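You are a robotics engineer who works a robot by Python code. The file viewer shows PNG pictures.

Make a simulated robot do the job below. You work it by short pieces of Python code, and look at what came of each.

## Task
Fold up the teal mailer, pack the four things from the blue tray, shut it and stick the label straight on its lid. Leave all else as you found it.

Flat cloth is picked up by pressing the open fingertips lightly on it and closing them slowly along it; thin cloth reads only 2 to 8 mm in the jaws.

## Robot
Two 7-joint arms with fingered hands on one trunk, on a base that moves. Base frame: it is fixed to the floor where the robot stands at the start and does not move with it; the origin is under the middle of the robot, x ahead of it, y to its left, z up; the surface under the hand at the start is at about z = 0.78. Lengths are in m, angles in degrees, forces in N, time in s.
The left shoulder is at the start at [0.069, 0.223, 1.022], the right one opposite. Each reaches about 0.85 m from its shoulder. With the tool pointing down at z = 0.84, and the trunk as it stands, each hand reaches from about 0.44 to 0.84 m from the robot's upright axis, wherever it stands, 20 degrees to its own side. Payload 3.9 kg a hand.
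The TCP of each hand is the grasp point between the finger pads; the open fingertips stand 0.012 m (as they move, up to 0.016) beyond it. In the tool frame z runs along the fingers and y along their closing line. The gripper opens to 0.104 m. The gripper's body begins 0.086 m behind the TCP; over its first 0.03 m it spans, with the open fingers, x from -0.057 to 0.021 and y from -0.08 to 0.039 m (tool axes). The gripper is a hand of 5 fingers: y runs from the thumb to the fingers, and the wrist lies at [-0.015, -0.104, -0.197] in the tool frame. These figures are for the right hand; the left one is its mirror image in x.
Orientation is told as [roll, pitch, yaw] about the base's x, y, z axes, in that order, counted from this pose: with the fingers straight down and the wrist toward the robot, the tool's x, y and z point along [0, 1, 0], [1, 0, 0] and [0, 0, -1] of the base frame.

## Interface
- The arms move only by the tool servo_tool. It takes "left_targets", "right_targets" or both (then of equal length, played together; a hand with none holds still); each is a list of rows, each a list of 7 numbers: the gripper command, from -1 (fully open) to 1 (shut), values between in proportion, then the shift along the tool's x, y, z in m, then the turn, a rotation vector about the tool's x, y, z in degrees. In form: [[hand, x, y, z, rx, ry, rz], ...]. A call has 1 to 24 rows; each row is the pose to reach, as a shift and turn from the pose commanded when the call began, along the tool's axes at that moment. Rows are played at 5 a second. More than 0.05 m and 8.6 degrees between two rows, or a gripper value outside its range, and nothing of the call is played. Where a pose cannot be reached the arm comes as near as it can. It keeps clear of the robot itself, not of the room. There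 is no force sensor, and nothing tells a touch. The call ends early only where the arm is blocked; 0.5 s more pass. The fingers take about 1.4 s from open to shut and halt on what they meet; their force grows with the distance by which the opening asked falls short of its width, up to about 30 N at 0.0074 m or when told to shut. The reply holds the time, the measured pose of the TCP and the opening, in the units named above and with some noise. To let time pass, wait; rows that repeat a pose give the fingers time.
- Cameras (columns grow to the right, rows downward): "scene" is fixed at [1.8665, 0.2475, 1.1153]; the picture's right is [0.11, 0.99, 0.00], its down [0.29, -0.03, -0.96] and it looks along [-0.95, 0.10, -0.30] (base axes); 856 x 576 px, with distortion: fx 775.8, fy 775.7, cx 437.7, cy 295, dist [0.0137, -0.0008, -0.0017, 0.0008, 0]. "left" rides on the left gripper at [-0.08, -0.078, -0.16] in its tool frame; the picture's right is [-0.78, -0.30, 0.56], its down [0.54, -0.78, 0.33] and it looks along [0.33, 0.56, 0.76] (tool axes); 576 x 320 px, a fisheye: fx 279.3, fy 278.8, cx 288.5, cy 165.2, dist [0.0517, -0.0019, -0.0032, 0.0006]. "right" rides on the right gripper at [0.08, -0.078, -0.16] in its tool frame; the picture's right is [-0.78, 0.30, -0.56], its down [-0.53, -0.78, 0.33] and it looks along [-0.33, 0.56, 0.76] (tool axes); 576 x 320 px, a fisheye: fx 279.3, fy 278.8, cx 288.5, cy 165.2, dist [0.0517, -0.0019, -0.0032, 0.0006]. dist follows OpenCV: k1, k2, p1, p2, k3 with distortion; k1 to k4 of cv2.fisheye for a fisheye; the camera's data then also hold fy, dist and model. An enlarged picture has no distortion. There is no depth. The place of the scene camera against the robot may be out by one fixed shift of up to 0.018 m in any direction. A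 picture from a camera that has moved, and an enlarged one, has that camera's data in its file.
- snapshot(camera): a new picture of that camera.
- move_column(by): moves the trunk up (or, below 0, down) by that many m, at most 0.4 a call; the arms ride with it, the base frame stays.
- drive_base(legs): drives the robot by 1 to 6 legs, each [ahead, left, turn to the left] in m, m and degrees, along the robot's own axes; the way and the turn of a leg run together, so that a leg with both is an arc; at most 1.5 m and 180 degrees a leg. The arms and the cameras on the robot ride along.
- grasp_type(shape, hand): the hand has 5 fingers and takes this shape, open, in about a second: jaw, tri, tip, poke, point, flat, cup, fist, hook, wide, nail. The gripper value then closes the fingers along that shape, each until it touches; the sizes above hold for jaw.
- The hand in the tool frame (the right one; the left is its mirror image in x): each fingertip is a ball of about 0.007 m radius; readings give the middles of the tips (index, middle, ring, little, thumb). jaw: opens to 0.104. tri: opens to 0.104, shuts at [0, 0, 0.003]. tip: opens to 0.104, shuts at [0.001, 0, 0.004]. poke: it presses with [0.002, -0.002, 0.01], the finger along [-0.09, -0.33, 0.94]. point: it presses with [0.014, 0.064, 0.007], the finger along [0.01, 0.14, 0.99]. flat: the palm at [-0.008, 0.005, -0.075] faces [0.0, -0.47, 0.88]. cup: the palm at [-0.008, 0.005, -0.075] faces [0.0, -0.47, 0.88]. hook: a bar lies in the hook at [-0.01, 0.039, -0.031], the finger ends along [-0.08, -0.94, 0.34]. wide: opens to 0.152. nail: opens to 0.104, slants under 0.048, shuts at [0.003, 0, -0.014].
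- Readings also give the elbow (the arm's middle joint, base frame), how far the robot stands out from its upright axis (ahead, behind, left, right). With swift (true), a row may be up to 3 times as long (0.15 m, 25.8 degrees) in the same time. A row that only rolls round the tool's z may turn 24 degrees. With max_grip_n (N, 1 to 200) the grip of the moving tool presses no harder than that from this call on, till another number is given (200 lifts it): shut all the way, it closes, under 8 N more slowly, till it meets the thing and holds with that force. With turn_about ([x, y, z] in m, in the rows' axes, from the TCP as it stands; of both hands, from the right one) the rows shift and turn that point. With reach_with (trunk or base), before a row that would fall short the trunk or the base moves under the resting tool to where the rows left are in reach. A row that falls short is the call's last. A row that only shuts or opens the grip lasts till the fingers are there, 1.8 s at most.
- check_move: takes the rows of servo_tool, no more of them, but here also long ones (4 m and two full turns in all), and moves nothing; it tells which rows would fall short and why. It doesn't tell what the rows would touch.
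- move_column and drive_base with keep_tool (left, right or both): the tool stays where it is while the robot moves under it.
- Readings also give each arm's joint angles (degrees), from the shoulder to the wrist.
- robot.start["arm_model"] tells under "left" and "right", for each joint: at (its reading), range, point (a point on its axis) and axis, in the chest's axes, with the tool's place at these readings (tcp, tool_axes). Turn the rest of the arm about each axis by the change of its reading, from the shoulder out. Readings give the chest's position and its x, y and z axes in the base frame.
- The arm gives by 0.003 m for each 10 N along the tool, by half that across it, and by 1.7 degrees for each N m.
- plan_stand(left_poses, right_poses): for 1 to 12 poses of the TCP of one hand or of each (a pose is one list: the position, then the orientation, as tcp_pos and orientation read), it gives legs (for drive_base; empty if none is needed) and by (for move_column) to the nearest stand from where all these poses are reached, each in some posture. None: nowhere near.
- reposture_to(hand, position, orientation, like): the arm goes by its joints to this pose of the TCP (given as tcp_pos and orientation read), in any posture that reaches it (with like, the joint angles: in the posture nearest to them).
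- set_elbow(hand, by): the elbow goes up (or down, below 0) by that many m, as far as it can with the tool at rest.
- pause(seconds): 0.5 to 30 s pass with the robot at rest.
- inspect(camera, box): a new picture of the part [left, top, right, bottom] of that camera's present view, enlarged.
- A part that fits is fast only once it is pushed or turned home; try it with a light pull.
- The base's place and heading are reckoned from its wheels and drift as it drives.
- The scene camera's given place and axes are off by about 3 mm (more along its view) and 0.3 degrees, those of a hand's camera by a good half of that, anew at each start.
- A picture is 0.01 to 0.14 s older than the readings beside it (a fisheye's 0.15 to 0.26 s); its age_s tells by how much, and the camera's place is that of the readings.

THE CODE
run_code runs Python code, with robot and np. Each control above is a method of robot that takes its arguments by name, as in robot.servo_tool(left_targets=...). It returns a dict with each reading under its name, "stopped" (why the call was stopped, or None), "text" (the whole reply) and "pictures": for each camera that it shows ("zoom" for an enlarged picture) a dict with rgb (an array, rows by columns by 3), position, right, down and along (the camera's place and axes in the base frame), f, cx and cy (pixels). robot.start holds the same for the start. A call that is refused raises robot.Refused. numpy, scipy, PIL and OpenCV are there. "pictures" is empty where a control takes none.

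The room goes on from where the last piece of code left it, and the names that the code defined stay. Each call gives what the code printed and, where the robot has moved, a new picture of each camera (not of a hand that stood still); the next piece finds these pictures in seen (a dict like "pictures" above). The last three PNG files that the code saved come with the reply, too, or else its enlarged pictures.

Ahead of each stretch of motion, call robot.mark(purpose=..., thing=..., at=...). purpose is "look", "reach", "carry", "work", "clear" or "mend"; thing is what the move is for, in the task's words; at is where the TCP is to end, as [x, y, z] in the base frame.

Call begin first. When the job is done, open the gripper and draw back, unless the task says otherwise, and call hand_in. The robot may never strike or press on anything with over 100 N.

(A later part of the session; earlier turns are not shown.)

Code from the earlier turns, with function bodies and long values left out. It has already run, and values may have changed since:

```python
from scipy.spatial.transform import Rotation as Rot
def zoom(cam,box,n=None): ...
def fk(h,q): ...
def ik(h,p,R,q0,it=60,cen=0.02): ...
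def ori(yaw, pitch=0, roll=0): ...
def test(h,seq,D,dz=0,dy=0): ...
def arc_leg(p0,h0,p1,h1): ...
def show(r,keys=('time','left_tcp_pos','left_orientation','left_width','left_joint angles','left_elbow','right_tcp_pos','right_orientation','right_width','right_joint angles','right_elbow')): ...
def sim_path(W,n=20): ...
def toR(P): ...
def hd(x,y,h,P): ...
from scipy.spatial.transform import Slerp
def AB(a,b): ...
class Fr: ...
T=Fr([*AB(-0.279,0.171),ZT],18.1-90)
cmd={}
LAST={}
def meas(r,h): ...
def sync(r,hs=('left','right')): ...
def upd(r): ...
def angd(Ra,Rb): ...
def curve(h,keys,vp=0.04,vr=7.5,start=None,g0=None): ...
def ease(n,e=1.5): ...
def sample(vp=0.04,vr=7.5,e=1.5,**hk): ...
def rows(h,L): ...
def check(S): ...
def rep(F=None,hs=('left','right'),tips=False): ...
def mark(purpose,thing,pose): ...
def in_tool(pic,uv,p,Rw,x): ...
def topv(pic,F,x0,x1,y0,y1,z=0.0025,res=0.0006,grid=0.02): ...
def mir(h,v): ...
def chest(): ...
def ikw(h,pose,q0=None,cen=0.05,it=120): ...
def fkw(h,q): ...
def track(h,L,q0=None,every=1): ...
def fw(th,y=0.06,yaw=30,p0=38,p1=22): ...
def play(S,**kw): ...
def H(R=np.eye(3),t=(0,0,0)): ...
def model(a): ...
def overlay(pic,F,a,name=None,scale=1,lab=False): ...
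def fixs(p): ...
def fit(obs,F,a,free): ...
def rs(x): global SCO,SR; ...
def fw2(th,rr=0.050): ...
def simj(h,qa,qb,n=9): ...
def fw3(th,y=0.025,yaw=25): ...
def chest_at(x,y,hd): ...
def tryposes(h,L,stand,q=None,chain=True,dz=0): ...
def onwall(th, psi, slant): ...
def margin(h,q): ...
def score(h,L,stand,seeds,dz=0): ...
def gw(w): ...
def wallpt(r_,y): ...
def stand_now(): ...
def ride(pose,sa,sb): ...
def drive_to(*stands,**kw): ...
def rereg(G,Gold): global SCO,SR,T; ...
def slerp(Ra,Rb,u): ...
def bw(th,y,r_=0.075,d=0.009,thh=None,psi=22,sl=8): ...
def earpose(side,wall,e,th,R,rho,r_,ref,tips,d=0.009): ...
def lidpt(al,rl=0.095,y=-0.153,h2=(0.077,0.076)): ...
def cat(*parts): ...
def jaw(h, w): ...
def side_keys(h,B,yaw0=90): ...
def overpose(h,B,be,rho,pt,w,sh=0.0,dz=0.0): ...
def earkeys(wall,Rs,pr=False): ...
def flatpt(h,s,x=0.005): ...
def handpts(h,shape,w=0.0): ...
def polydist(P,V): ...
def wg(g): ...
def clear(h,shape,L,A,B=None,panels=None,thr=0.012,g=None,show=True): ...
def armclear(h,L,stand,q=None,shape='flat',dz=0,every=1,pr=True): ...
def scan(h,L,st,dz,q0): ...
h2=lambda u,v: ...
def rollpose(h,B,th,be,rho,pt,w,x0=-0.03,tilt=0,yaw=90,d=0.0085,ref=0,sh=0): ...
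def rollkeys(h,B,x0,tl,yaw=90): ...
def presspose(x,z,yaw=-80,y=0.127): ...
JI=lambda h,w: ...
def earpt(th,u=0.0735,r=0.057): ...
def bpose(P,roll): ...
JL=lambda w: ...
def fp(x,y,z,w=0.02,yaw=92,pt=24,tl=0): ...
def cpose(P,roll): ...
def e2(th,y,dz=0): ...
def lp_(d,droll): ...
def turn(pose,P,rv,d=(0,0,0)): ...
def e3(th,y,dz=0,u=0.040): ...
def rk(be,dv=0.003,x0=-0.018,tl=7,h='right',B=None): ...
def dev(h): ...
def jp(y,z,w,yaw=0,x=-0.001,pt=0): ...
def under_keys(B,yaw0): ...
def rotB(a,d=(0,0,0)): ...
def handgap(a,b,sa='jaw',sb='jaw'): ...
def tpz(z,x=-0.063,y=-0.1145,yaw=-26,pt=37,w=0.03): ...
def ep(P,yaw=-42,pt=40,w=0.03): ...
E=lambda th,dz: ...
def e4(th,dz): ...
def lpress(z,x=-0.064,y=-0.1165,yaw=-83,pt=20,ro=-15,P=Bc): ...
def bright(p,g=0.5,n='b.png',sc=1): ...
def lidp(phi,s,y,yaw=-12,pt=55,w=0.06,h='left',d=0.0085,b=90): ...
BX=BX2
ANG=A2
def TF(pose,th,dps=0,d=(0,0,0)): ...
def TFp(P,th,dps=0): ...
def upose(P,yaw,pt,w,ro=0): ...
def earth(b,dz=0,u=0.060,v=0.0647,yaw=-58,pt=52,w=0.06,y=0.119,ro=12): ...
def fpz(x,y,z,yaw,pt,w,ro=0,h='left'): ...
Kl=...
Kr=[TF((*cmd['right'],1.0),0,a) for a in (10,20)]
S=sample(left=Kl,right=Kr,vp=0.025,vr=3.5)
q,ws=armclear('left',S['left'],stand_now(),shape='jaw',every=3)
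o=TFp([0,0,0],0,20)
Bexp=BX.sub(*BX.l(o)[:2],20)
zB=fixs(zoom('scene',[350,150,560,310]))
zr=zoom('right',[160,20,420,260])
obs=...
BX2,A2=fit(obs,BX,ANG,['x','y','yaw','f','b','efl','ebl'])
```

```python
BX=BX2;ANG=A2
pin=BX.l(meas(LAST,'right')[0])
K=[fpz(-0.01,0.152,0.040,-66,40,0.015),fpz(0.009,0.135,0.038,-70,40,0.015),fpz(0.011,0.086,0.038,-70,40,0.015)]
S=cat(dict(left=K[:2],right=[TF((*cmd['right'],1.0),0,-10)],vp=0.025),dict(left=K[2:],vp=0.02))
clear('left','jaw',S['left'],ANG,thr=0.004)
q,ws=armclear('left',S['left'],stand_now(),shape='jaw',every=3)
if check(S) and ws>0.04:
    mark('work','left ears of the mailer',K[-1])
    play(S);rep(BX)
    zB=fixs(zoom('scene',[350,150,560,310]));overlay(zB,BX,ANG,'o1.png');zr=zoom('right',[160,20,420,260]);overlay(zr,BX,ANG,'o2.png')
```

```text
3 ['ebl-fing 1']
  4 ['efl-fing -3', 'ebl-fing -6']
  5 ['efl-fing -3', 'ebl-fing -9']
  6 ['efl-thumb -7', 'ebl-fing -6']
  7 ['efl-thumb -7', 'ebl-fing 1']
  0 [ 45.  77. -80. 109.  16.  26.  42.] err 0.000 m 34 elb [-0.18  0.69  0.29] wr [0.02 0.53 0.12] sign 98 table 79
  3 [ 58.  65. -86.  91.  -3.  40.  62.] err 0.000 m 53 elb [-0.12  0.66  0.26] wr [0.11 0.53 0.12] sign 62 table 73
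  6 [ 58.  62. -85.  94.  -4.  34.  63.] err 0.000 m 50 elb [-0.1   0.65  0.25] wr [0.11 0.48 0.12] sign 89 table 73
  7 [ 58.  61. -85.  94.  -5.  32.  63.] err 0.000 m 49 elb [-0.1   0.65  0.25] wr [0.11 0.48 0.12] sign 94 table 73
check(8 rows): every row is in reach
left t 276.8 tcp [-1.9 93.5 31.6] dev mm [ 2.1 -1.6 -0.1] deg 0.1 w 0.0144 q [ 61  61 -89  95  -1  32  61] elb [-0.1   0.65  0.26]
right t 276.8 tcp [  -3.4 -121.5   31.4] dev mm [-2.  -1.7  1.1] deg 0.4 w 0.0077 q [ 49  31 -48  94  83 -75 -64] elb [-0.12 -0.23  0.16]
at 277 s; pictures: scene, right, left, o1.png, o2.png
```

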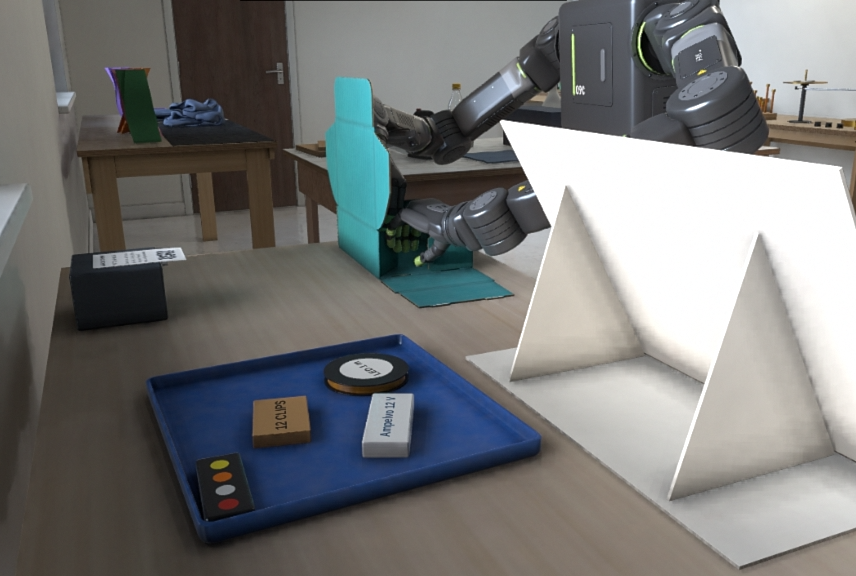

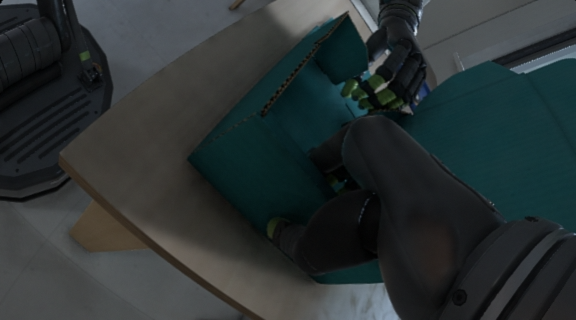

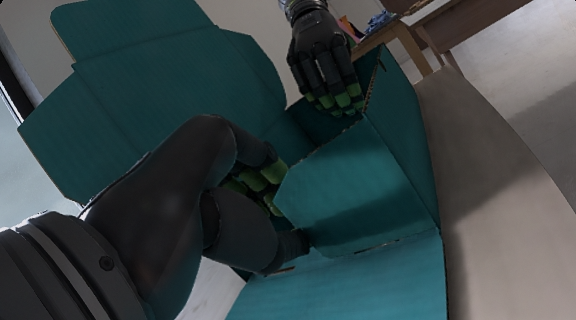

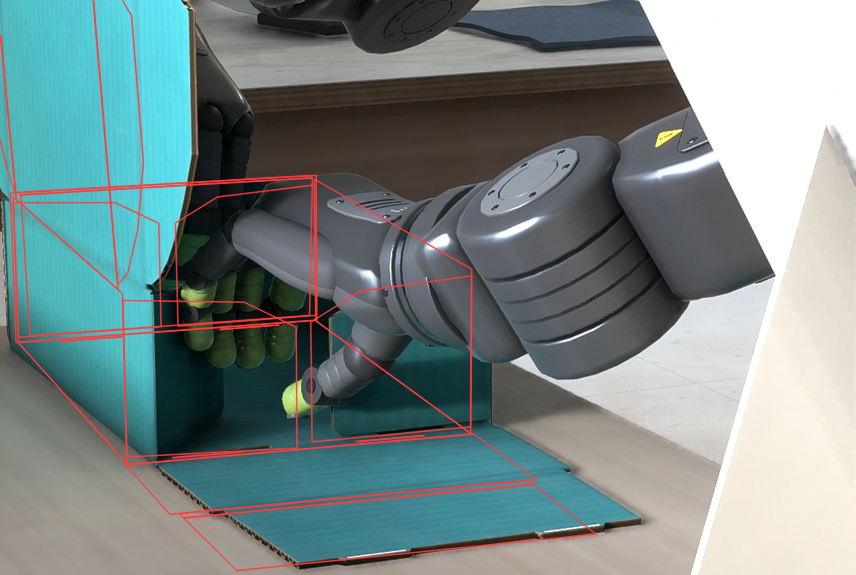

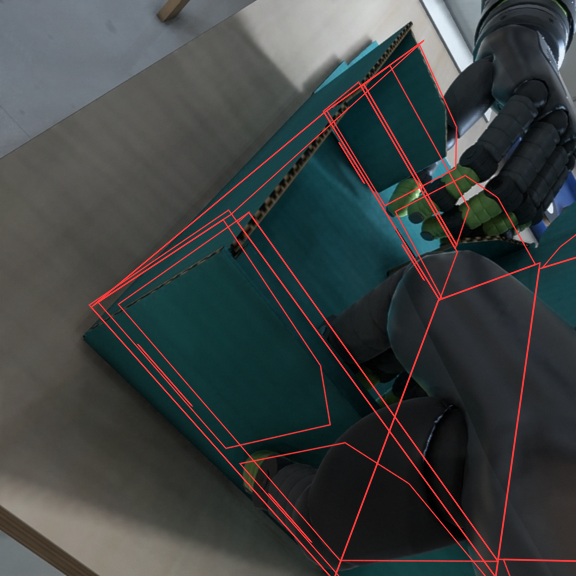

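```python
obs=[(zB,(159,463),'b',3),(zB,(154,291),'b',2),(zB,(492,422),'f',0),(zB,(9,351),'b',0),(zr,(83,337),'sr',0),(zr,(234,251),'f',2),(zr,(412,23),'f',1),(zB,(570,467),'sl',2),(zB,(641,519),'il',2),(zr,(447,155),'efl',2),(zr,(445,95),'efl',3),(zr,(440,240),'ebl',2)]
BX2,A2=fit(obs,BX,dict(ANG,ebl=130),['x','y','yaw','f','b','efl','ebl'])
overlay(zB,BX2,A2,'o1.png');overlay(zr,BX2,A2,'o2.png');rep(BX2,tips=True)
```

```text
fit {'x': -2.9, 'y': -3.8, 'yaw': 4.7, 'f': -0.5, 'b': 3.9, 'efl': -3.7, 'ebl': 6.7} -> {'f': 89.8, 'b': 93.9, 'efl': 86.0, 'ebl': 136.7} T [0.1411 0.1749] -0.2 res [-1.  -0.4  4.3  0.2 -2.1  1.2 -0.9 -3.2  0.3 -0.5 -1.9 -0.1 -2.5 -0.7
 -1.1  0.7  0.7  0.5 -0.9 -3.5  1.   6.4  4.8 -1.7]
left t 276.8 tcp [ 8.9 96.9 31.6] dev mm [ 1.9 -1.7 -0.1] deg 0.1 w 0.0144 q [ 61  61 -89  95  -1  32  61] elb [-0.1   0.65  0.26]
   tips [[5.9, 82.0, 37.7], [23.6, 86.1, 38.5], [37.9, 92.8, 41.5], [51.6, 103.0, 51.2], [6.0, 106.4, 19.8]]
right t 276.8 tcp [ -10.  -117.3   31.4] dev mm [-2.1 -1.6  1.1] deg 0.4 w 0.0077 q [ 49  31 -48  94  83 -75 -64] elb [-0.12 -0.23  0.16]
   tips [[-14.1, -106.5, 26.9], [-0.3, -104.6, 31.5], [14.7, -105.4, 37.1], [27.3, -104.6, 52.5], [-8.8, -124.9, 29.3]]
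at 277 s; pictures: o1.png, o2.png
```

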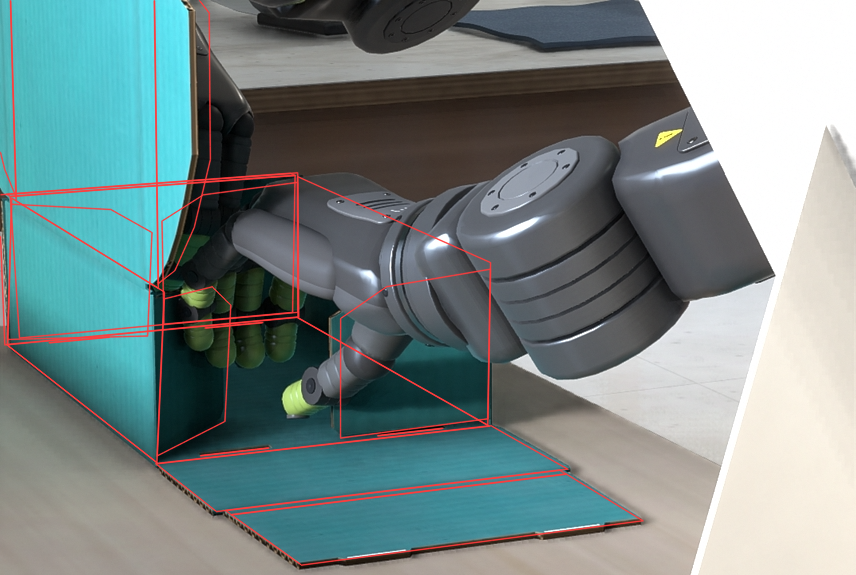

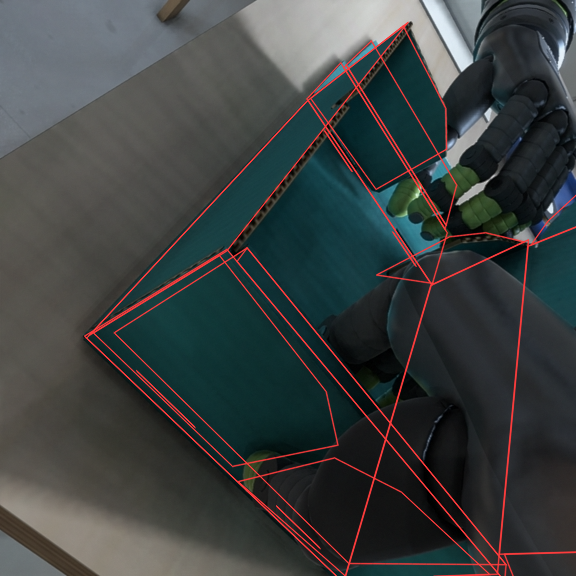

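```python
BX=BX2;ANG=A2;ANG.update(b=90,ebl=90,efl=90)
pin=BX.l(meas(LAST,'right')[0])
K=[fpz(0.026,0.105,0.039,-75,40,0.015),fpz(0.026,0.140,0.041,-75,40,0.015),fpz(0.005,0.19,0.065,-68,44,0.04),fpz(-0.05,0.26,0.095,-56,50,0.08),fpz(-0.082,0.290,0.096,-52,52,0.088)]
S=cat(dict(left=K[:2],vp=0.018,e=1),dict(left=K[2:],vp=0.04))
clear('left','jaw',S['left'],ANG,thr=0.004,panels=['sl','il','base','efl','f','dl'])
q,ws=armclear('left',S['left'],stand_now(),shape='jaw',every=3)
if check(S) and ws>0.04:
    mark('reach','left side flap of the mailer',K[-1])
    play(S);rep(BX)
    zB=fixs(zoom('scene',[350,150,560,310]));overlay(zB,BX,ANG,'o1.png');zr=zoom('right',[160,20,420,260]);overlay(zr,BX,ANG,'o2.png')
```

```text
1 ['efl-fing 3']
  0 [ 61.  62. -89.  93.  -2.  34.  61.] err 0.000 m 50 elb [-0.1   0.65  0.26] wr [0.11 0.49 0.12] sign 87 table 74
  3 [ 60.  65. -88.  90.  -2.  41.  62.] err 0.000 m 53 elb [-0.11  0.66  0.27] wr [0.12 0.53 0.12] sign 59 table 76
  6 [ 46.  79. -80.  98.  15.  44.  46.] err 0.000 m 46 elb [-0.18  0.7   0.3 ] wr [0.04 0.6  0.12] sign 34 table 75
  9 [ 31.  93. -84. 104.  40.  59.  19.] err 0.000 m 40 elb [-0.24  0.71  0.35] wr [-0.08  0.66  0.1 ] sign 88 table 999
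  10 [ 29.  94. -85. 104.  42.  62.  16.] err 0.000 m 40 elb [-0.24  0.71  0.36] wr [-0.09  0.67  0.1 ] sign 94 table 999
check(11 rows): every row is in reach
at 277 s; pictures: scene
```

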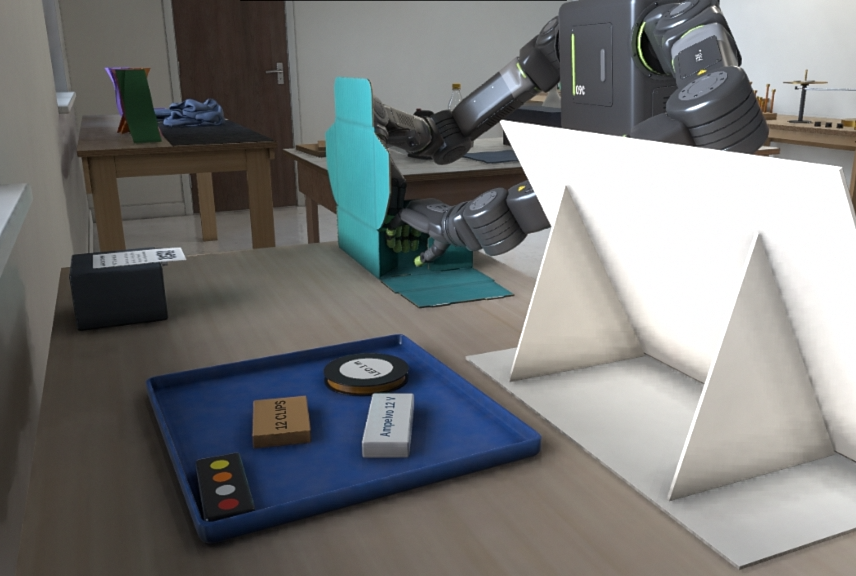

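```python
K=[fpz(0.026,0.105,0.039,-74,40,0.015),fpz(0.026,0.138,0.041,-72,40,0.015),fpz(-0.005,0.172,0.06,-62,43,0.035),fpz(-0.06,0.235,0.093,-51,50,0.075),fpz(-0.084,0.288,0.096,-48,52,0.088)]
S=cat(dict(left=K[:2],vp=0.018,e=1),dict(left=K[2:],vp=0.04))
clear('left','jaw',S['left'],ANG,thr=0.004,panels=['sl','il','base','efl','f','dl'])
q,ws=armclear('left',S['left'],stand_now(),shape='jaw',every=3);print(ws)
if check(S) and ws>0.05:
    mark('reach','left side flap of the mailer',K[-1])
    play(S);rep(BX)
    zB=fixs(zoom('scene',[350,150,560,310]));overlay(zB,BX,ANG,'o1.png');zr=zoom('right',[160,20,420,260]);overlay(zr,BX,ANG,'o2.png')
```

```text
0 ['efl-thumb 4']
  1 ['efl-fing 3']
  0 [ 61.  62. -89.  94.  -1.  34.  61.] err 0.000 m 50 elb [-0.1   0.65  0.26] wr [0.11 0.49 0.12] sign 88 table 74
  3 [ 58.  66. -86.  93.  -0.  37.  60.] err 0.000 m 51 elb [-0.12  0.66  0.27] wr [0.1  0.52 0.12] sign 66 table 76
  6 [ 35.  83. -73. 108.  29.  35.  30.] err 0.000 m 35 elb [-0.2  0.7  0.3] wr [-0.    0.57  0.12] sign 82 table 75
  9 [ 21.  95. -78. 109.  49.  58.   9.] err 0.000 m 34 elb [-0.24  0.71  0.36] wr [-0.1   0.64  0.1 ] sign 108 table 999
  10 [ 20.  95. -79. 107.  49.  61.   9.] err 0.000 m 36 elb [-0.24  0.71  0.37] wr [-0.11  0.66  0.1 ] sign 105 table 999
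0.06666539950196143
check(11 rows): every row is in reach
left t 280.3 tcp [-112.4  306.4   58.4] dev mm [2.9 0.1 0.1] deg 0.2 w 0.0888 q [ 23  96 -82 108  49  60  10] elb [-0.24  0.71  0.36]
right t 280.3 tcp [ -10.  -117.    31.5] dev mm [-2.1 -1.3  1.2] deg 0.4 w 0.0069 q [ 49  31 -48  94  83 -75 -64] elb [-0.12 -0.23  0.16]
at 280 s; pictures: scene, left, o1.png, o2.png
```

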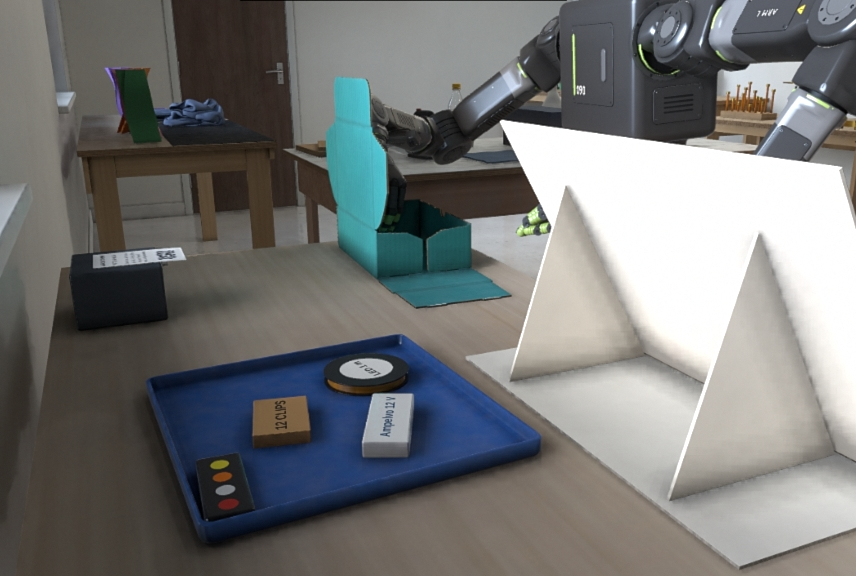

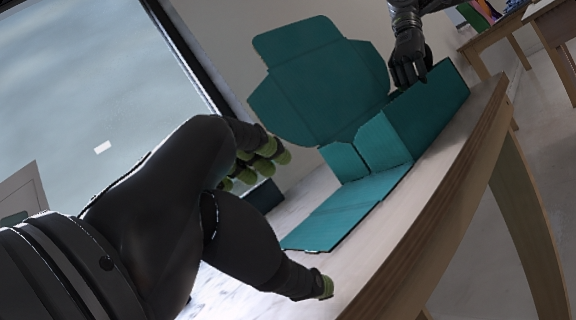

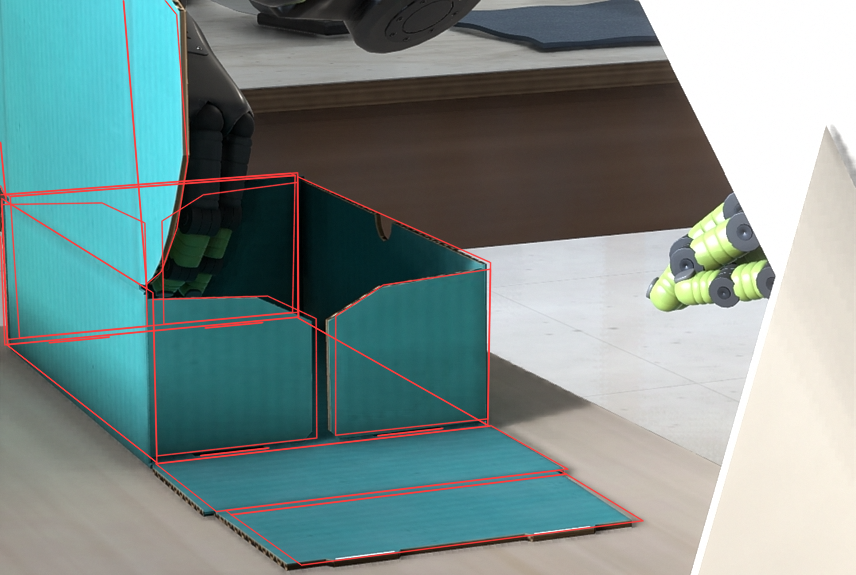

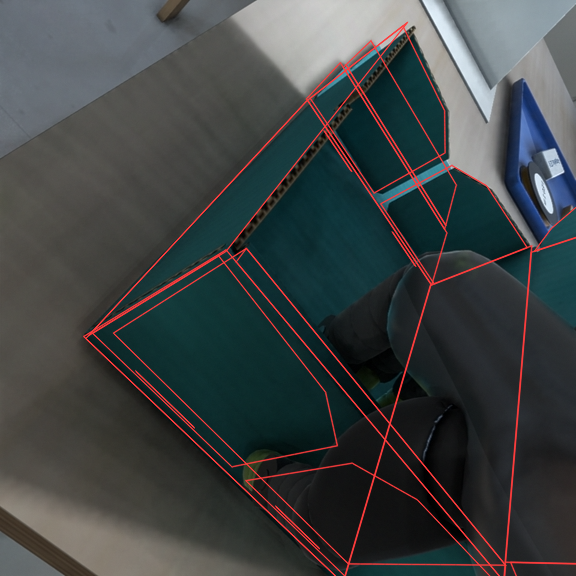

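```python
obs=[(zB,(150,464),'b',3),(zB,(147,291),'b',2),(zB,(489,424),'f',0),(zB,(486,263),'f',1),(zr,(85,335),'sr',0),(zr,(234,250),'f',2),(zr,(414,29),'f',1),(zB,(565,469),'sl',2),(zB,(635,521),'il',2),(zB,(288,567),'il',1)]
BX2,A2=fit(obs,BX,ANG,['x','y','yaw','f','b']);BX=BX2;ANG=A2
pin=BX.l(meas(LAST,'right')[0])
RP0=(cmd['right'][0]+np.array([0,0,-0.003]),cmd['right'][1],1.0)
Kr=[TF(RP0,a) for a in (1,7,13,19)]
S=sample(right=Kr,vr=3.5,vp=0.02)
armclear('right',S['right'],stand_now(),shape='jaw',every=20)
if check(S):
    mark('work','mailer, tipped to get under its left flap',Kr[-1])
    play(S,max_grip_n=200);rep(BX,tips=True)
    zB=fixs(zoom('scene',[330,100,570,310]));zl=zoom('left',[220,0,500,280])
```

```text
fit {'x': 0.9, 'y': 1.0, 'yaw': -0.7, 'f': 1.5, 'b': -0.1} -> {'f': 91.3, 'b': 89.9} T [0.142  0.1759] -0.9 res [ 0.7 -0.6  0.1  0.7 -2.   1.  -1.2  0.3  0.2 -1.3 -0.4  0.3 -1.3 -0.4
 -1.   0.7  0.2  0.7  1.2 -0.4]
  0 [ 49.  31. -48.  93.  84. -74. -65.] err 0.000 m 40 elb [-0.12 -0.23  0.16] wr [ 0.13 -0.06  0.21] sign 550 table 999
  6 [ 41.  32. -39.  87. 100. -70. -82.] err 0.000 m 44 elb [-0.15 -0.24  0.13] wr [ 0.13 -0.12  0.17] sign 574 table 999
check(7 rows): every row is in reach
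left t 282.2 tcp [-117.1  304.4   58.5] dev mm [2.8 0.5 0.2] deg 0.2 w 0.0888 q [ 23  96 -82 108  49  60  10] elb [-0.24  0.71  0.36]
   tips [[-97.7, 274.6, 97.1], [-85.7, 286.7, 96.5], [-75.1, 299.1, 98.2], [-73.8, 318.8, 105.1], [-137.0, 326.5, 14.9]]
right t 282.2 tcp [ -10.5 -126.2   29.3] dev mm [-3.1 -0.3  2.5] deg 0.2 w 0.0066 q [ 40  33 -39  89 100 -70 -81] elb [-0.15 -0.24  0.13]
   tips [[-16.3, -112.8, 29.4], [-1.6, -114.7, 31.7], [14.9, -118.5, 39.3], [27.8, -120.4, 53.5], [-10.9, -131.7, 25.9]]
at 282 s; pictures: scene, right, 527_zoom.png, 528_zoom.png
```

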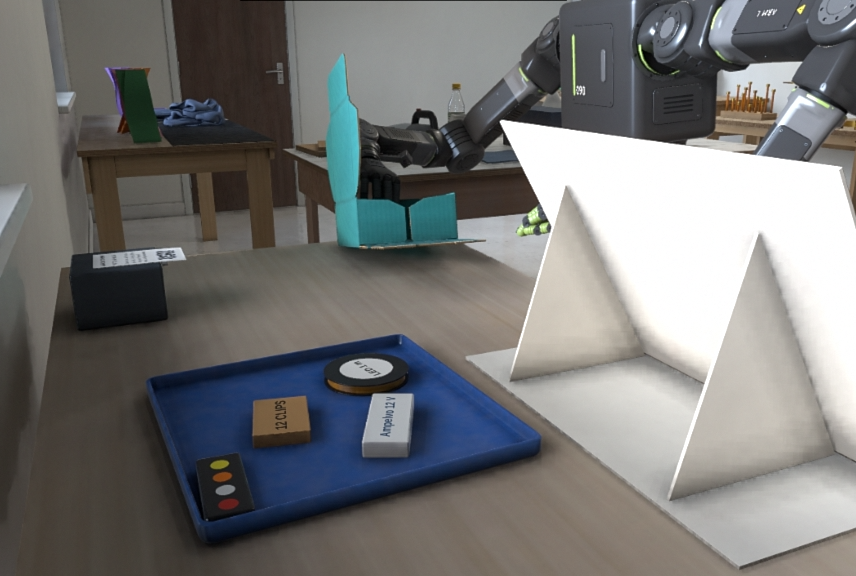

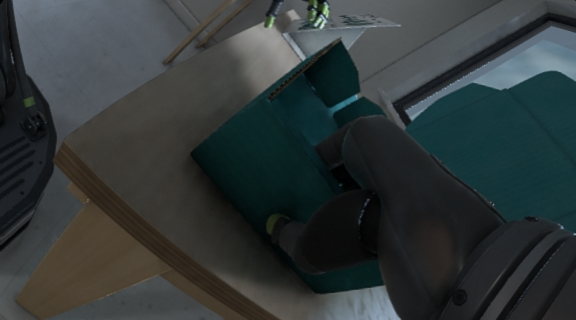

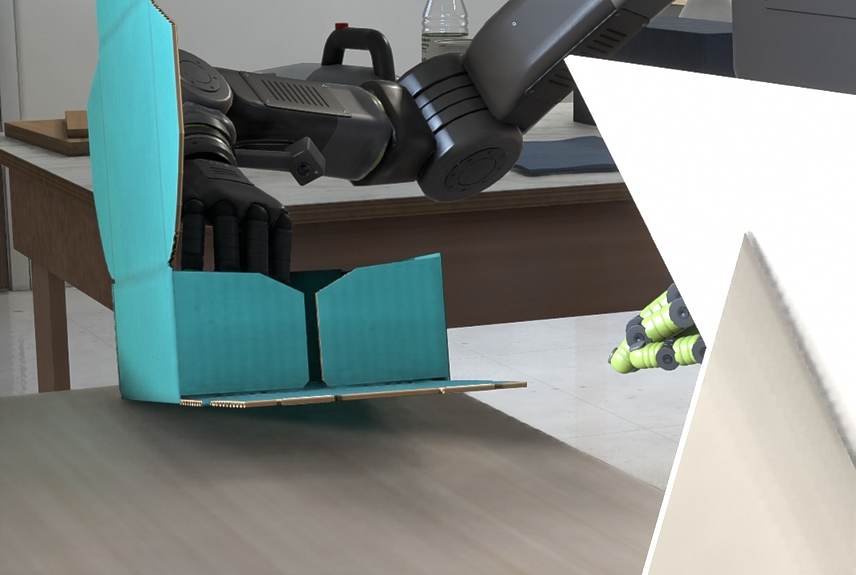

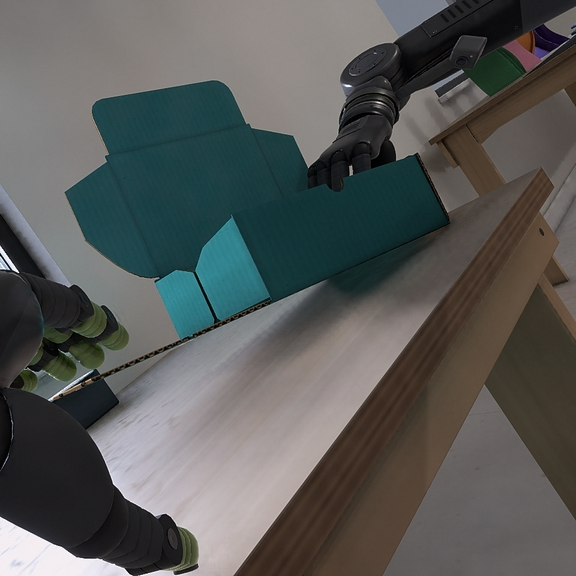

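```python
obs=[(zB,(179,403),'b',3),(zB,(174,271),'b',2),(zB,(449,379),'f',0),(zB,(441,253),'f',1),(zB,(121,398),'b',0),(zB,(526,384),'il',2),(zB,(243,405),'il',1),(zl,(449,223),'f',3),(zl,(418,154),'f',2),(zl,(232,215),'f',1),(zl,(270,299),'f',0),(zl,(156,279),'b',2)]
BT,AT=fit(obs,BX,dict(ANG,roll=13,z=0.027),['x','y','yaw','roll','z','sl','f','b'])
overlay(zB,BT,AT,'o1.png');overlay(zl,BT,AT,'o2.png')
M=model(AT);print((BX.l(BT.w(M['il']))*1000).round(0),(BX.l(BT.w(M['base']))*1000).round(0))
```

```text
fit {'x': 10.8, 'y': -4.7, 'yaw': -6.7, 'roll': -0.5, 'z': -2.4, 'sl': -0.0, 'f': -1.6, 'b': 1.6} -> {'roll': 12.5, 'z': 0.025, 'sl': -0.0, 'f': 89.6, 'b': 91.5} T [0.1527 0.171 ] -7.5 res [ 0.2 -1.3 -0.1 -2.4 -0.6  2.6  0.4  0.5  0.6 -0.8  0.3  0.6 -0.5 -0.6
 -0.3  1.1 -1.3  0.7  0.2 -1.4  1.   0.6  0.4  0.6]
[[109. 182.  69.]
 [115. 252.  85.]
 [-32. 270.  85.]
 [-42. 200.  69.]] [[ -81. -110.    0.]
 [  76. -129.    0.]
 [ 103.  101.   51.]
 [ -54.  119.   51.]]
at 282 s; pictures: o1.png, o2.png
```

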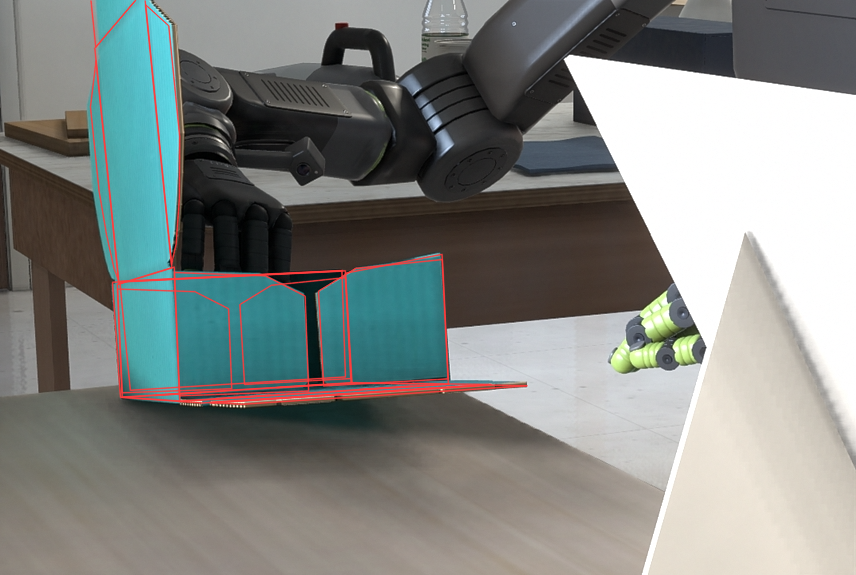

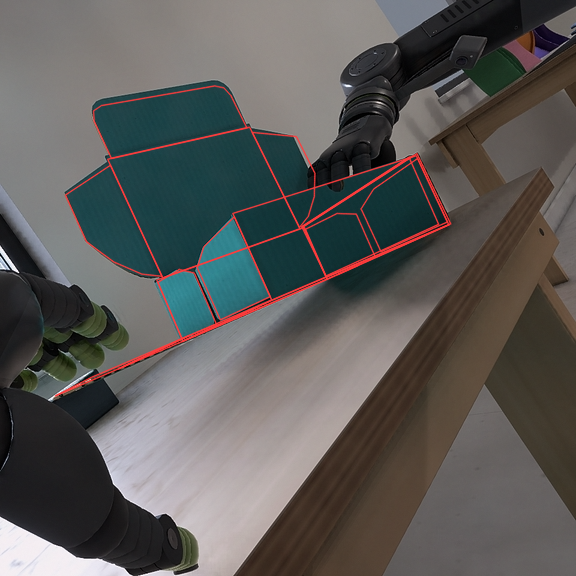

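```python
BX=BT.sub(0,0.1185*(1-np.cos(np.radians(12.5))),0);ANG=dict(AT,roll=0,z=0,b=90,f=90)
pin=BX.l(meas(LAST,'right')[0]);print(pin)
RP1=(*cmd['right'],1.0)
Kr=[TF(RP1,4,2,(0,-0.0005,0)),TF(RP1,8,5,(0,-0.001,0))]
S=sample(right=Kr,vr=3.5,vp=0.02)
armclear('right',S['right'],stand_now(),shape='jaw',every=20)
if check(S):
    play(S);rep(BX,tips=True)
    zB=fixs(zoom('scene',[330,100,570,310]));zl=zoom('left',[220,0,500,280])
```

```text
[-0.00699289 -0.12595326  0.0293    ]
  0 [ 40.  32. -38.  86. 102. -71. -84.] err 0.000 m 44 elb [-0.15 -0.24  0.13] wr [ 0.13 -0.13  0.16] sign 576 table 999
  3 [ 39.  30. -36.  79. 109. -76. -94.] err 0.000 m 38 elb [-0.15 -0.23  0.13] wr [ 0.14 -0.15  0.14] sign 583 table 999
check(4 rows): every row is in reach
left t 283.3 tcp [-162.9  289.    58.6] dev mm [2.6 0.5 0.3] deg 0.2 w 0.0888 q [ 23  96 -82 108  49  60  10] elb [-0.24  0.71  0.36]
   tips [[-140.1, 261.7, 97.2], [-129.6, 275.1, 96.6], [-120.6, 288.7, 98.3], [-121.5, 308.4, 105.2], [-185.3, 308.7, 15.0]]
right t 283.3 tcp [  -7.1 -132.8   27.7] dev mm [-3.4 -3.1  1.9] deg 0.3 w 0.0065 q [ 39  31 -35  81 109 -76 -93] elb [-0.15 -0.23  0.12]
   tips [[-17.5, -119.9, 29.1], [0.7, -120.9, 33.5], [16.0, -122.6, 40.2], [30.3, -123.6, 51.5], [-9.4, -136.7, 23.8]]
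at 283 s; pictures: scene, right, 532_zoom.png, 533_zoom.png
```

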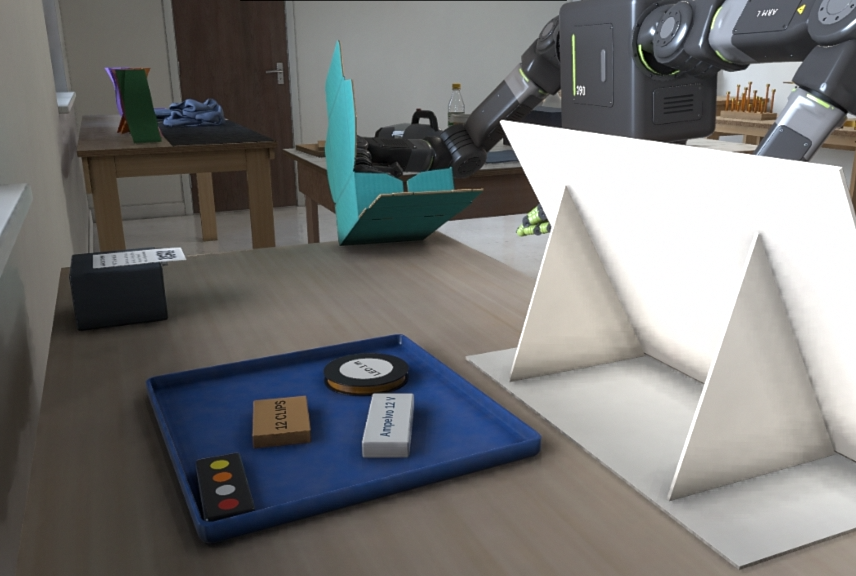

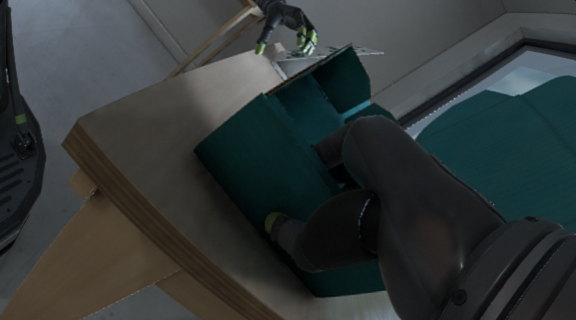

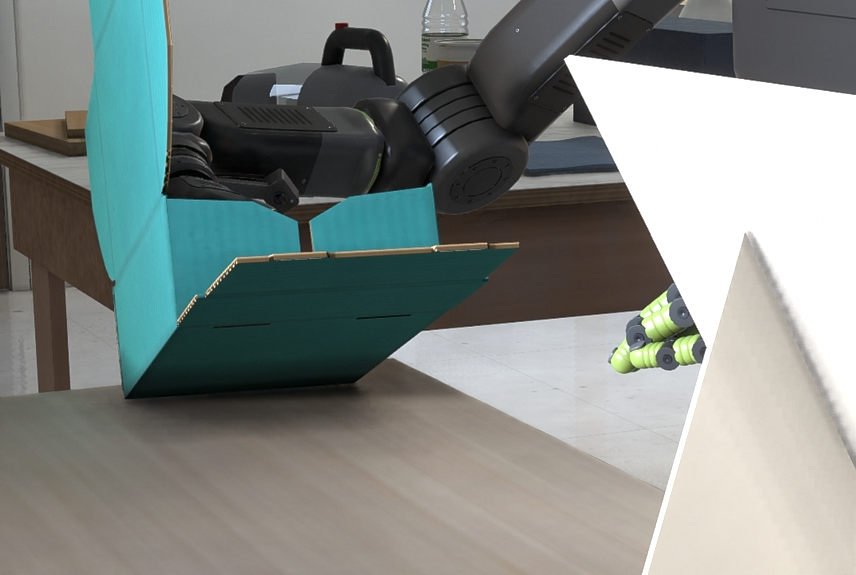

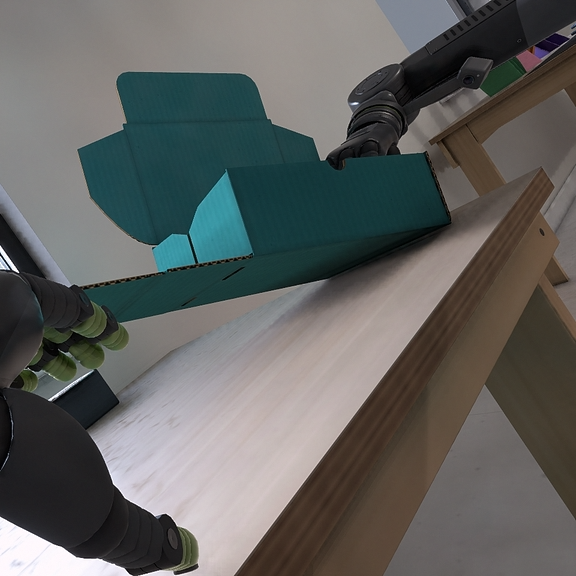

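```python
obs=[(zB,(177,323),'b',3),(zB,(166,196),'b',2),(zB,(431,183),'f',1),(zB,(126,398),'b',0),(zB,(353,384),'f',3),(zB,(519,245),'il',2),(zB,(239,261),'il',1),(zl,(449,223),'f',3),(zl,(426,153),'f',2),(zl,(226,170),'f',1),(zl,(253,255),'f',0),(zl,(153,246),'b',2)]
BT,AT=fit(obs,BX,dict(ANG,roll=24,z=0.048),['x','y','yaw','roll','z','sl','f','b'])
overlay(zB,BT,AT,'o1.png')
ro=AT['roll'];BX=BT.sub(0,0.1185*(1-np.cos(np.radians(ro))),0);ANG=dict(AT,roll=0,z=0,sl=0)
pin=BX.l(meas(LAST,'right')[0]);print(pin,T.l(BX.o),(BX.R.T@cmd['right'][1]).round(2))
def flapP(th,tl,x,rr=0.128,d=0.009):
    t=np.radians(th);return TFp([x,0.1185+rr*np.cos(t)+d*np.sin(t),0.00125+rr*np.sin(t)-d*np.cos(t)],tl)
for th,tl in ((0,ro),(0,17),(15,12),(32,6),(50,0),(70,0),(90,0)): print(th,tl,BX.l(flapP(th,tl,-0.03)).round(3))
```

```text
fit {'x': -2.0, 'y': -6.7, 'yaw': 0.0, 'roll': -1.5, 'z': -3.9, 'sl': 1.1, 'f': 1.1, 'b': 0.0} -> {'roll': 22.5, 'z': 0.044, 'sl': 1.1, 'f': 91.1, 'b': 90.0} T [0.1502 0.1675] -7.5 res [ 0.4  3.1 -0.4  1.1 -0.   2.6 -0.4 -0.5  1.  -0.8  0.8  0.7 -1.9 -0.6
  0.2  1.3 -1.8  0.9 -0.4 -3.6 -0.4 -2.5 -0.2 -1.4]
[-0.00512054 -0.13521747  0.0277    ] [0.15137006 0.17642655 0.        ] [[-0.94 -0.34  0.08]
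 [-0.24  0.8   0.55]
 [-0.25  0.5  -0.83]]
0 22.52930565857457 [-0.03   0.221  0.133]
0 17 [-0.03   0.233  0.1  ]
15 12 [-0.03   0.231  0.101]
32 6 [-0.03   0.223  0.098]
50 0 [-0.03   0.208  0.094]
70 0 [-0.03   0.171  0.118]
90 0 [-0.03   0.128  0.129]
at 283 s; pictures: o1.png
```

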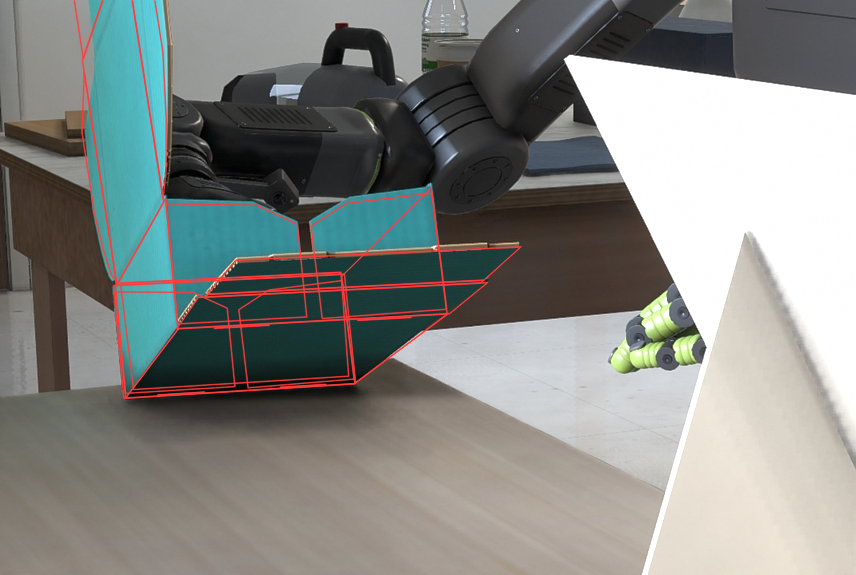

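```python
def flapP(th,tl,x,dps=0,rr=0.128,d=0.009):
    t=np.radians(th);return TFp([x,0.1185+rr*np.cos(t)+d*np.sin(t),0.00125+rr*np.sin(t)-d*np.cos(t)],tl,dps)
def upT(P,yawT,pt,w,ro=0):
    R=T.R@ori(yawT,pt,ro);return (np.array(P)-R@jaw('left',w)[0],R,gw(w))
K1=[upT(BX.w([-0.075,0.255,0.097]),-50,52,0.088),upT(BX.w([-0.035,0.230,0.100]),-52,52,0.088)]
K2=[upT(flapP(15,12,-0.035,2),-52,52,0.088),upT(flapP(32,6,-0.033,4),-53,52,0.088),upT(flapP(52,0,-0.03,6),-56,50,0.088)]
RF=(BX.w([pin[0]+0.002,-0.1165,0.0268]),RP0[1],1.0)
RM=(0.5*(cmd['right'][0]+RF[0])+np.array([0,0,0.0003]),Slerp([0,1],Rot.from_matrix([cmd['right'][1],RF[1]]))(0.5).as_matrix(),1.0)
S=cat(dict(left=K1,vp=0.035),dict(left=K2,right=[RM,RF],vr=3.5,vp=0.02))
print(len(S['left']),BX.l(cmd['right'][0]),BX.l(RF[0]))
q,ws=armclear('left',S['left'],stand_now(),shape='jaw',every=3);print(ws)
clear('left','jaw',S['left'][:5],AT,B=BT,thr=0.012)
print([round(T.l(k[0]+k[1]@jaw('left',0.088)[1])[2],3) for k in S['left']])
check(S)
```

```text
13 [-0.00173123 -0.13210708  0.02584594] [-0.00312054 -0.1165      0.0268    ]
  0 [ 24.  94. -79. 106.  48.  58.  12.] err 0.000 m 37 elb [-0.24  0.71  0.36] wr [-0.09  0.65  0.1 ] sign 95 table 999
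  3 [ 31.  83. -71. 102.  39.  45.  24.] err 0.000 m 42 elb [-0.21  0.71  0.31] wr [-0.01  0.61  0.1 ] sign 59 table 59
  6 [ 29.  85. -71. 104.  40.  46.  22.] err 0.000 m 40 elb [-0.22  0.71  0.31] wr [-0.02  0.61  0.1 ] sign 70 table 60
  9 [ 28.  85. -71. 106.  39.  46.  21.] err 0.000 m 38 elb [-0.22  0.71  0.31] wr [-0.03  0.61  0.1 ] sign 78 table 59
  12 [ 28.  85. -71. 107.  36.  43.  23.] err 0.000 m 36 elb [-0.22  0.71  0.31] wr [-0.03  0.6   0.11] sign 83 table 64
0.059094414298444954
  3 ['il-fing 7']
  4 ['il-fing 6']
[np.float64(0.017), np.float64(0.017), np.float64(0.019), np.float64(0.021), np.float64(0.021), np.float64(0.021), np.float64(0.021), np.float64(0.02), np.float64(0.018), np.float64(0.019), np.float64(0.019), np.float64(0.019), np.float64(0.019)]
check(13 rows): every row is in reach
at 283 s; pictures: scene
```

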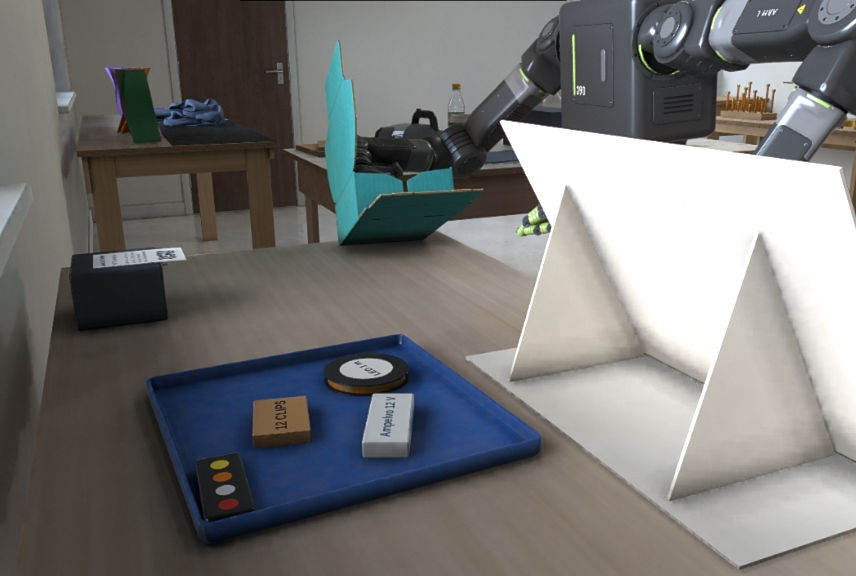

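```python
mark('work','left side flap of the mailer',K2[-1])
o=TFp([0,0,0],0,6);Bexp=BX.sub(*BX.l(o)[:2],6)
play(S);rep(Bexp,tips=True)
zB=fixs(zoom('scene',[330,100,570,310]));overlay(zB,Bexp,dict(ANG,sl=52),'o1.png');zl=zoom('left',[220,0,500,280]);overlay(zl,Bexp,dict(ANG,sl=52),'o2.png')
```

```text
left t 286.5 tcp [-60.6 227.6  61.7] dev mm [-0.8  0.5  1.6] deg 0.2 w 0.0881 q [ 30  86 -72 108  37  43  22] elb [-0.22  0.71  0.32]
   tips [[-44.4, 194.6, 99.1], [-31.2, 205.3, 98.4], [-19.0, 216.1, 100.5], [-15.1, 235.3, 107.9], [-78.2, 253.3, 19.0]]
right t 286.5 tcp [  -3.7 -116.6   30.7] dev mm [-2.5  0.2  3.9] deg 0.5 w 0.0072 q [ 49  31 -48  94  83 -74 -64] elb [-0.12 -0.23  0.16]
   tips [[-8.9, -106.2, 28.5], [5.1, -106.1, 31.6], [21.0, -107.6, 39.3], [35.0, -104.2, 50.8], [-1.8, -125.1, 28.1]]
at 287 s; pictures: scene, right, left, o1.png, o2.png
```

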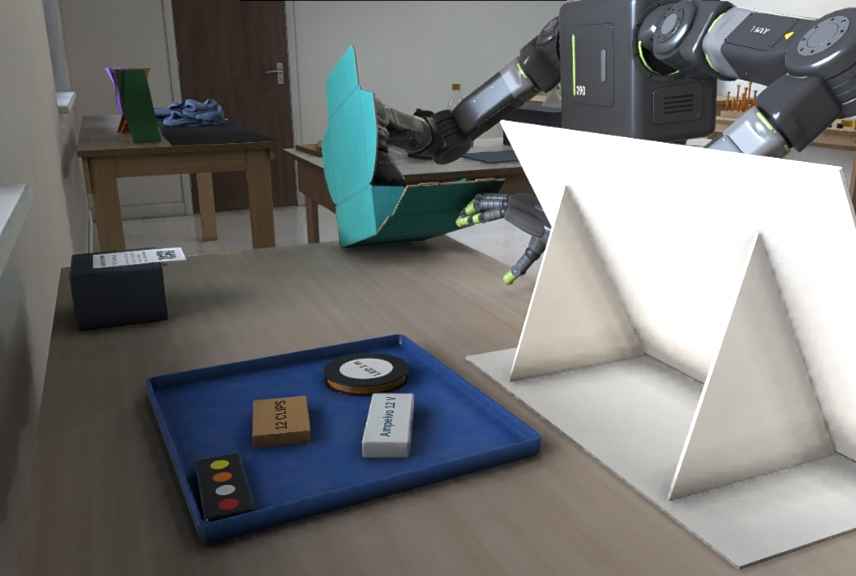

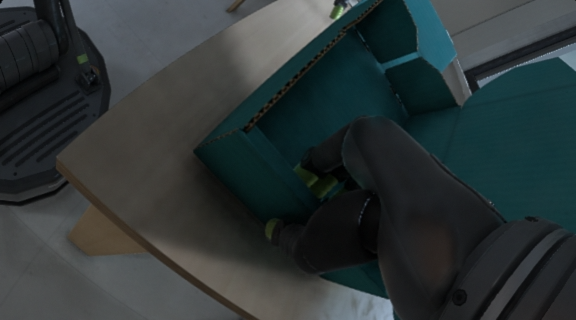

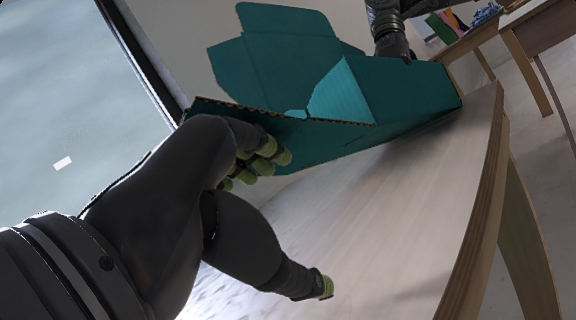

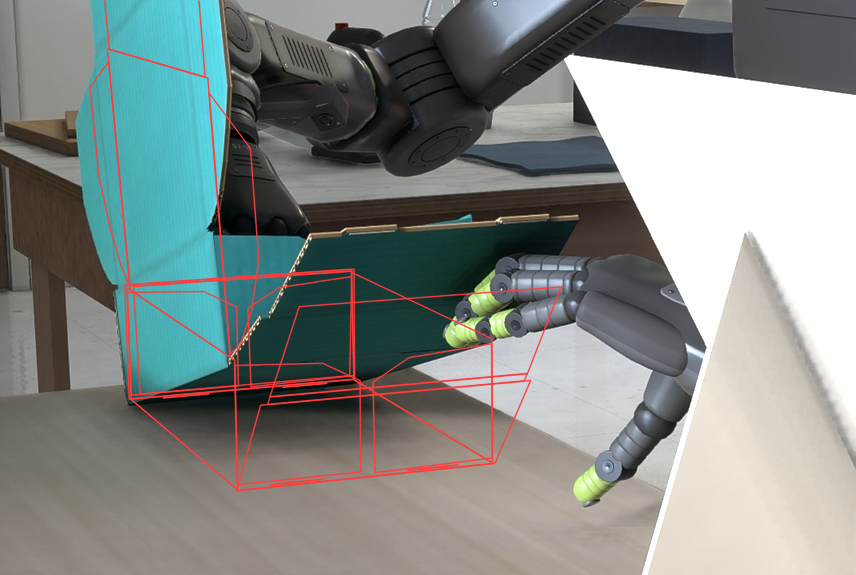

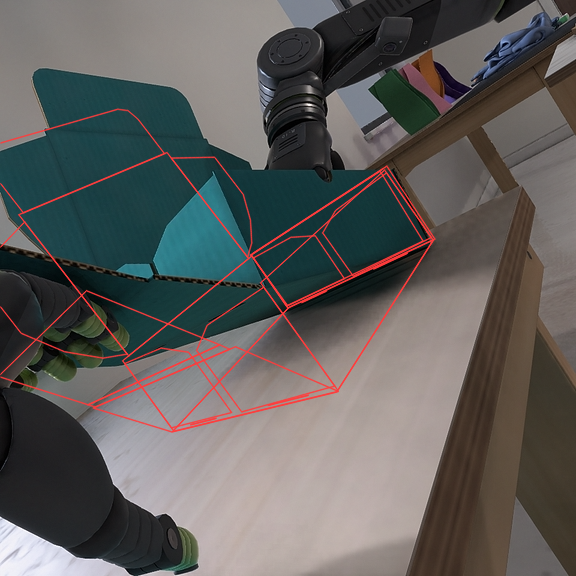

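```python
obs=[(zB,(229,362),'b',3),(zB,(216,233),'b',2),(zB,(471,215),'f',1),(zB,(129,404),'b',0),(zB,(579,217),'il',2),(zB,(309,235),'il',1),(zl,(436,235),'f',3),(zl,(395,170),'f',2),(zl,(215,170),'f',1),(zl,(262,288),'f',0)]
BT,AT=fit(obs,Bexp,dict(ANG,roll=17,z=0.035,sl=15),['x','y','yaw','roll','z','sl','f','b'])
overlay(zB,BT,AT,'o1.png');overlay(zl,BT,AT,'o2.png')
ro=AT['roll'];BX=BT.sub(0,0.1185*(1-np.cos(np.radians(ro))),0);ANG=dict(AT,roll=0,z=0)
rep(BX,tips=True);clear('left','jaw',[(*meas(LAST,'left'),gw(0.088))],AT,B=BT,thr=0.02)
M=model(AT);print((BX.l(BT.w(M['il']))*1000).round(0),(BX.l(BT.w(M['base']))*1000).round(0))
```

```text
fit {'x': 0.8, 'y': -0.1, 'yaw': -0.6, 'roll': 0.8, 'z': 0.4, 'sl': 3.2, 'f': -0.2, 'b': 1.3} -> {'roll': 17.8, 'z': 0.035, 'sl': 18.2, 'f': 90.9, 'b': 91.3} T [0.1381 0.178 ] -2.1 res [-0.8  1.3 -0.1 -1.3  0.2  0.3  2.7 -1.9 -0.3  0.5 -0.8 -0.2 -1.8  5.9
 -1.8 -2.1 -0.1 -0.3  2.6 -1.7]
left t 286.5 tcp [-63.7 221.4  61.7] dev mm [-0.8  0.5  1.6] deg 0.2 w 0.0881 q [ 30  86 -72 108  37  43  22] elb [-0.22  0.71  0.32]
   tips [[-47.2, 188.5, 99.1], [-34.1, 199.4, 98.4], [-22.0, 210.3, 100.5], [-18.3, 229.5, 107.9], [-81.6, 246.9, 19.0]]
right t 286.5 tcp [  -3.4 -122.2   30.7] dev mm [-2.5  0.2  3.9] deg 0.5 w 0.0072 q [ 49  31 -48  94  83 -74 -64] elb [-0.12 -0.23  0.16]
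   tips [[-8.7, -111.9, 28.5], [5.3, -111.7, 31.6], [21.2, -113.1, 39.3], [35.1, -109.5, 50.8], [-1.4, -130.8, 28.1]]
  0 ['sl-fing 19', 'rl-fing 16', 'il-fing 4']
[[ 76. 175. 122.]
 [ 74. 233. 164.]
 [-74. 233. 164.]
 [-76. 175. 122.]] [[ -79. -119.    0.]
 [  79. -119.    0.]
 [  79.  107.   73.]
 [ -79.  107.   73.]]
at 287 s; pictures: o1.png, o2.png
```

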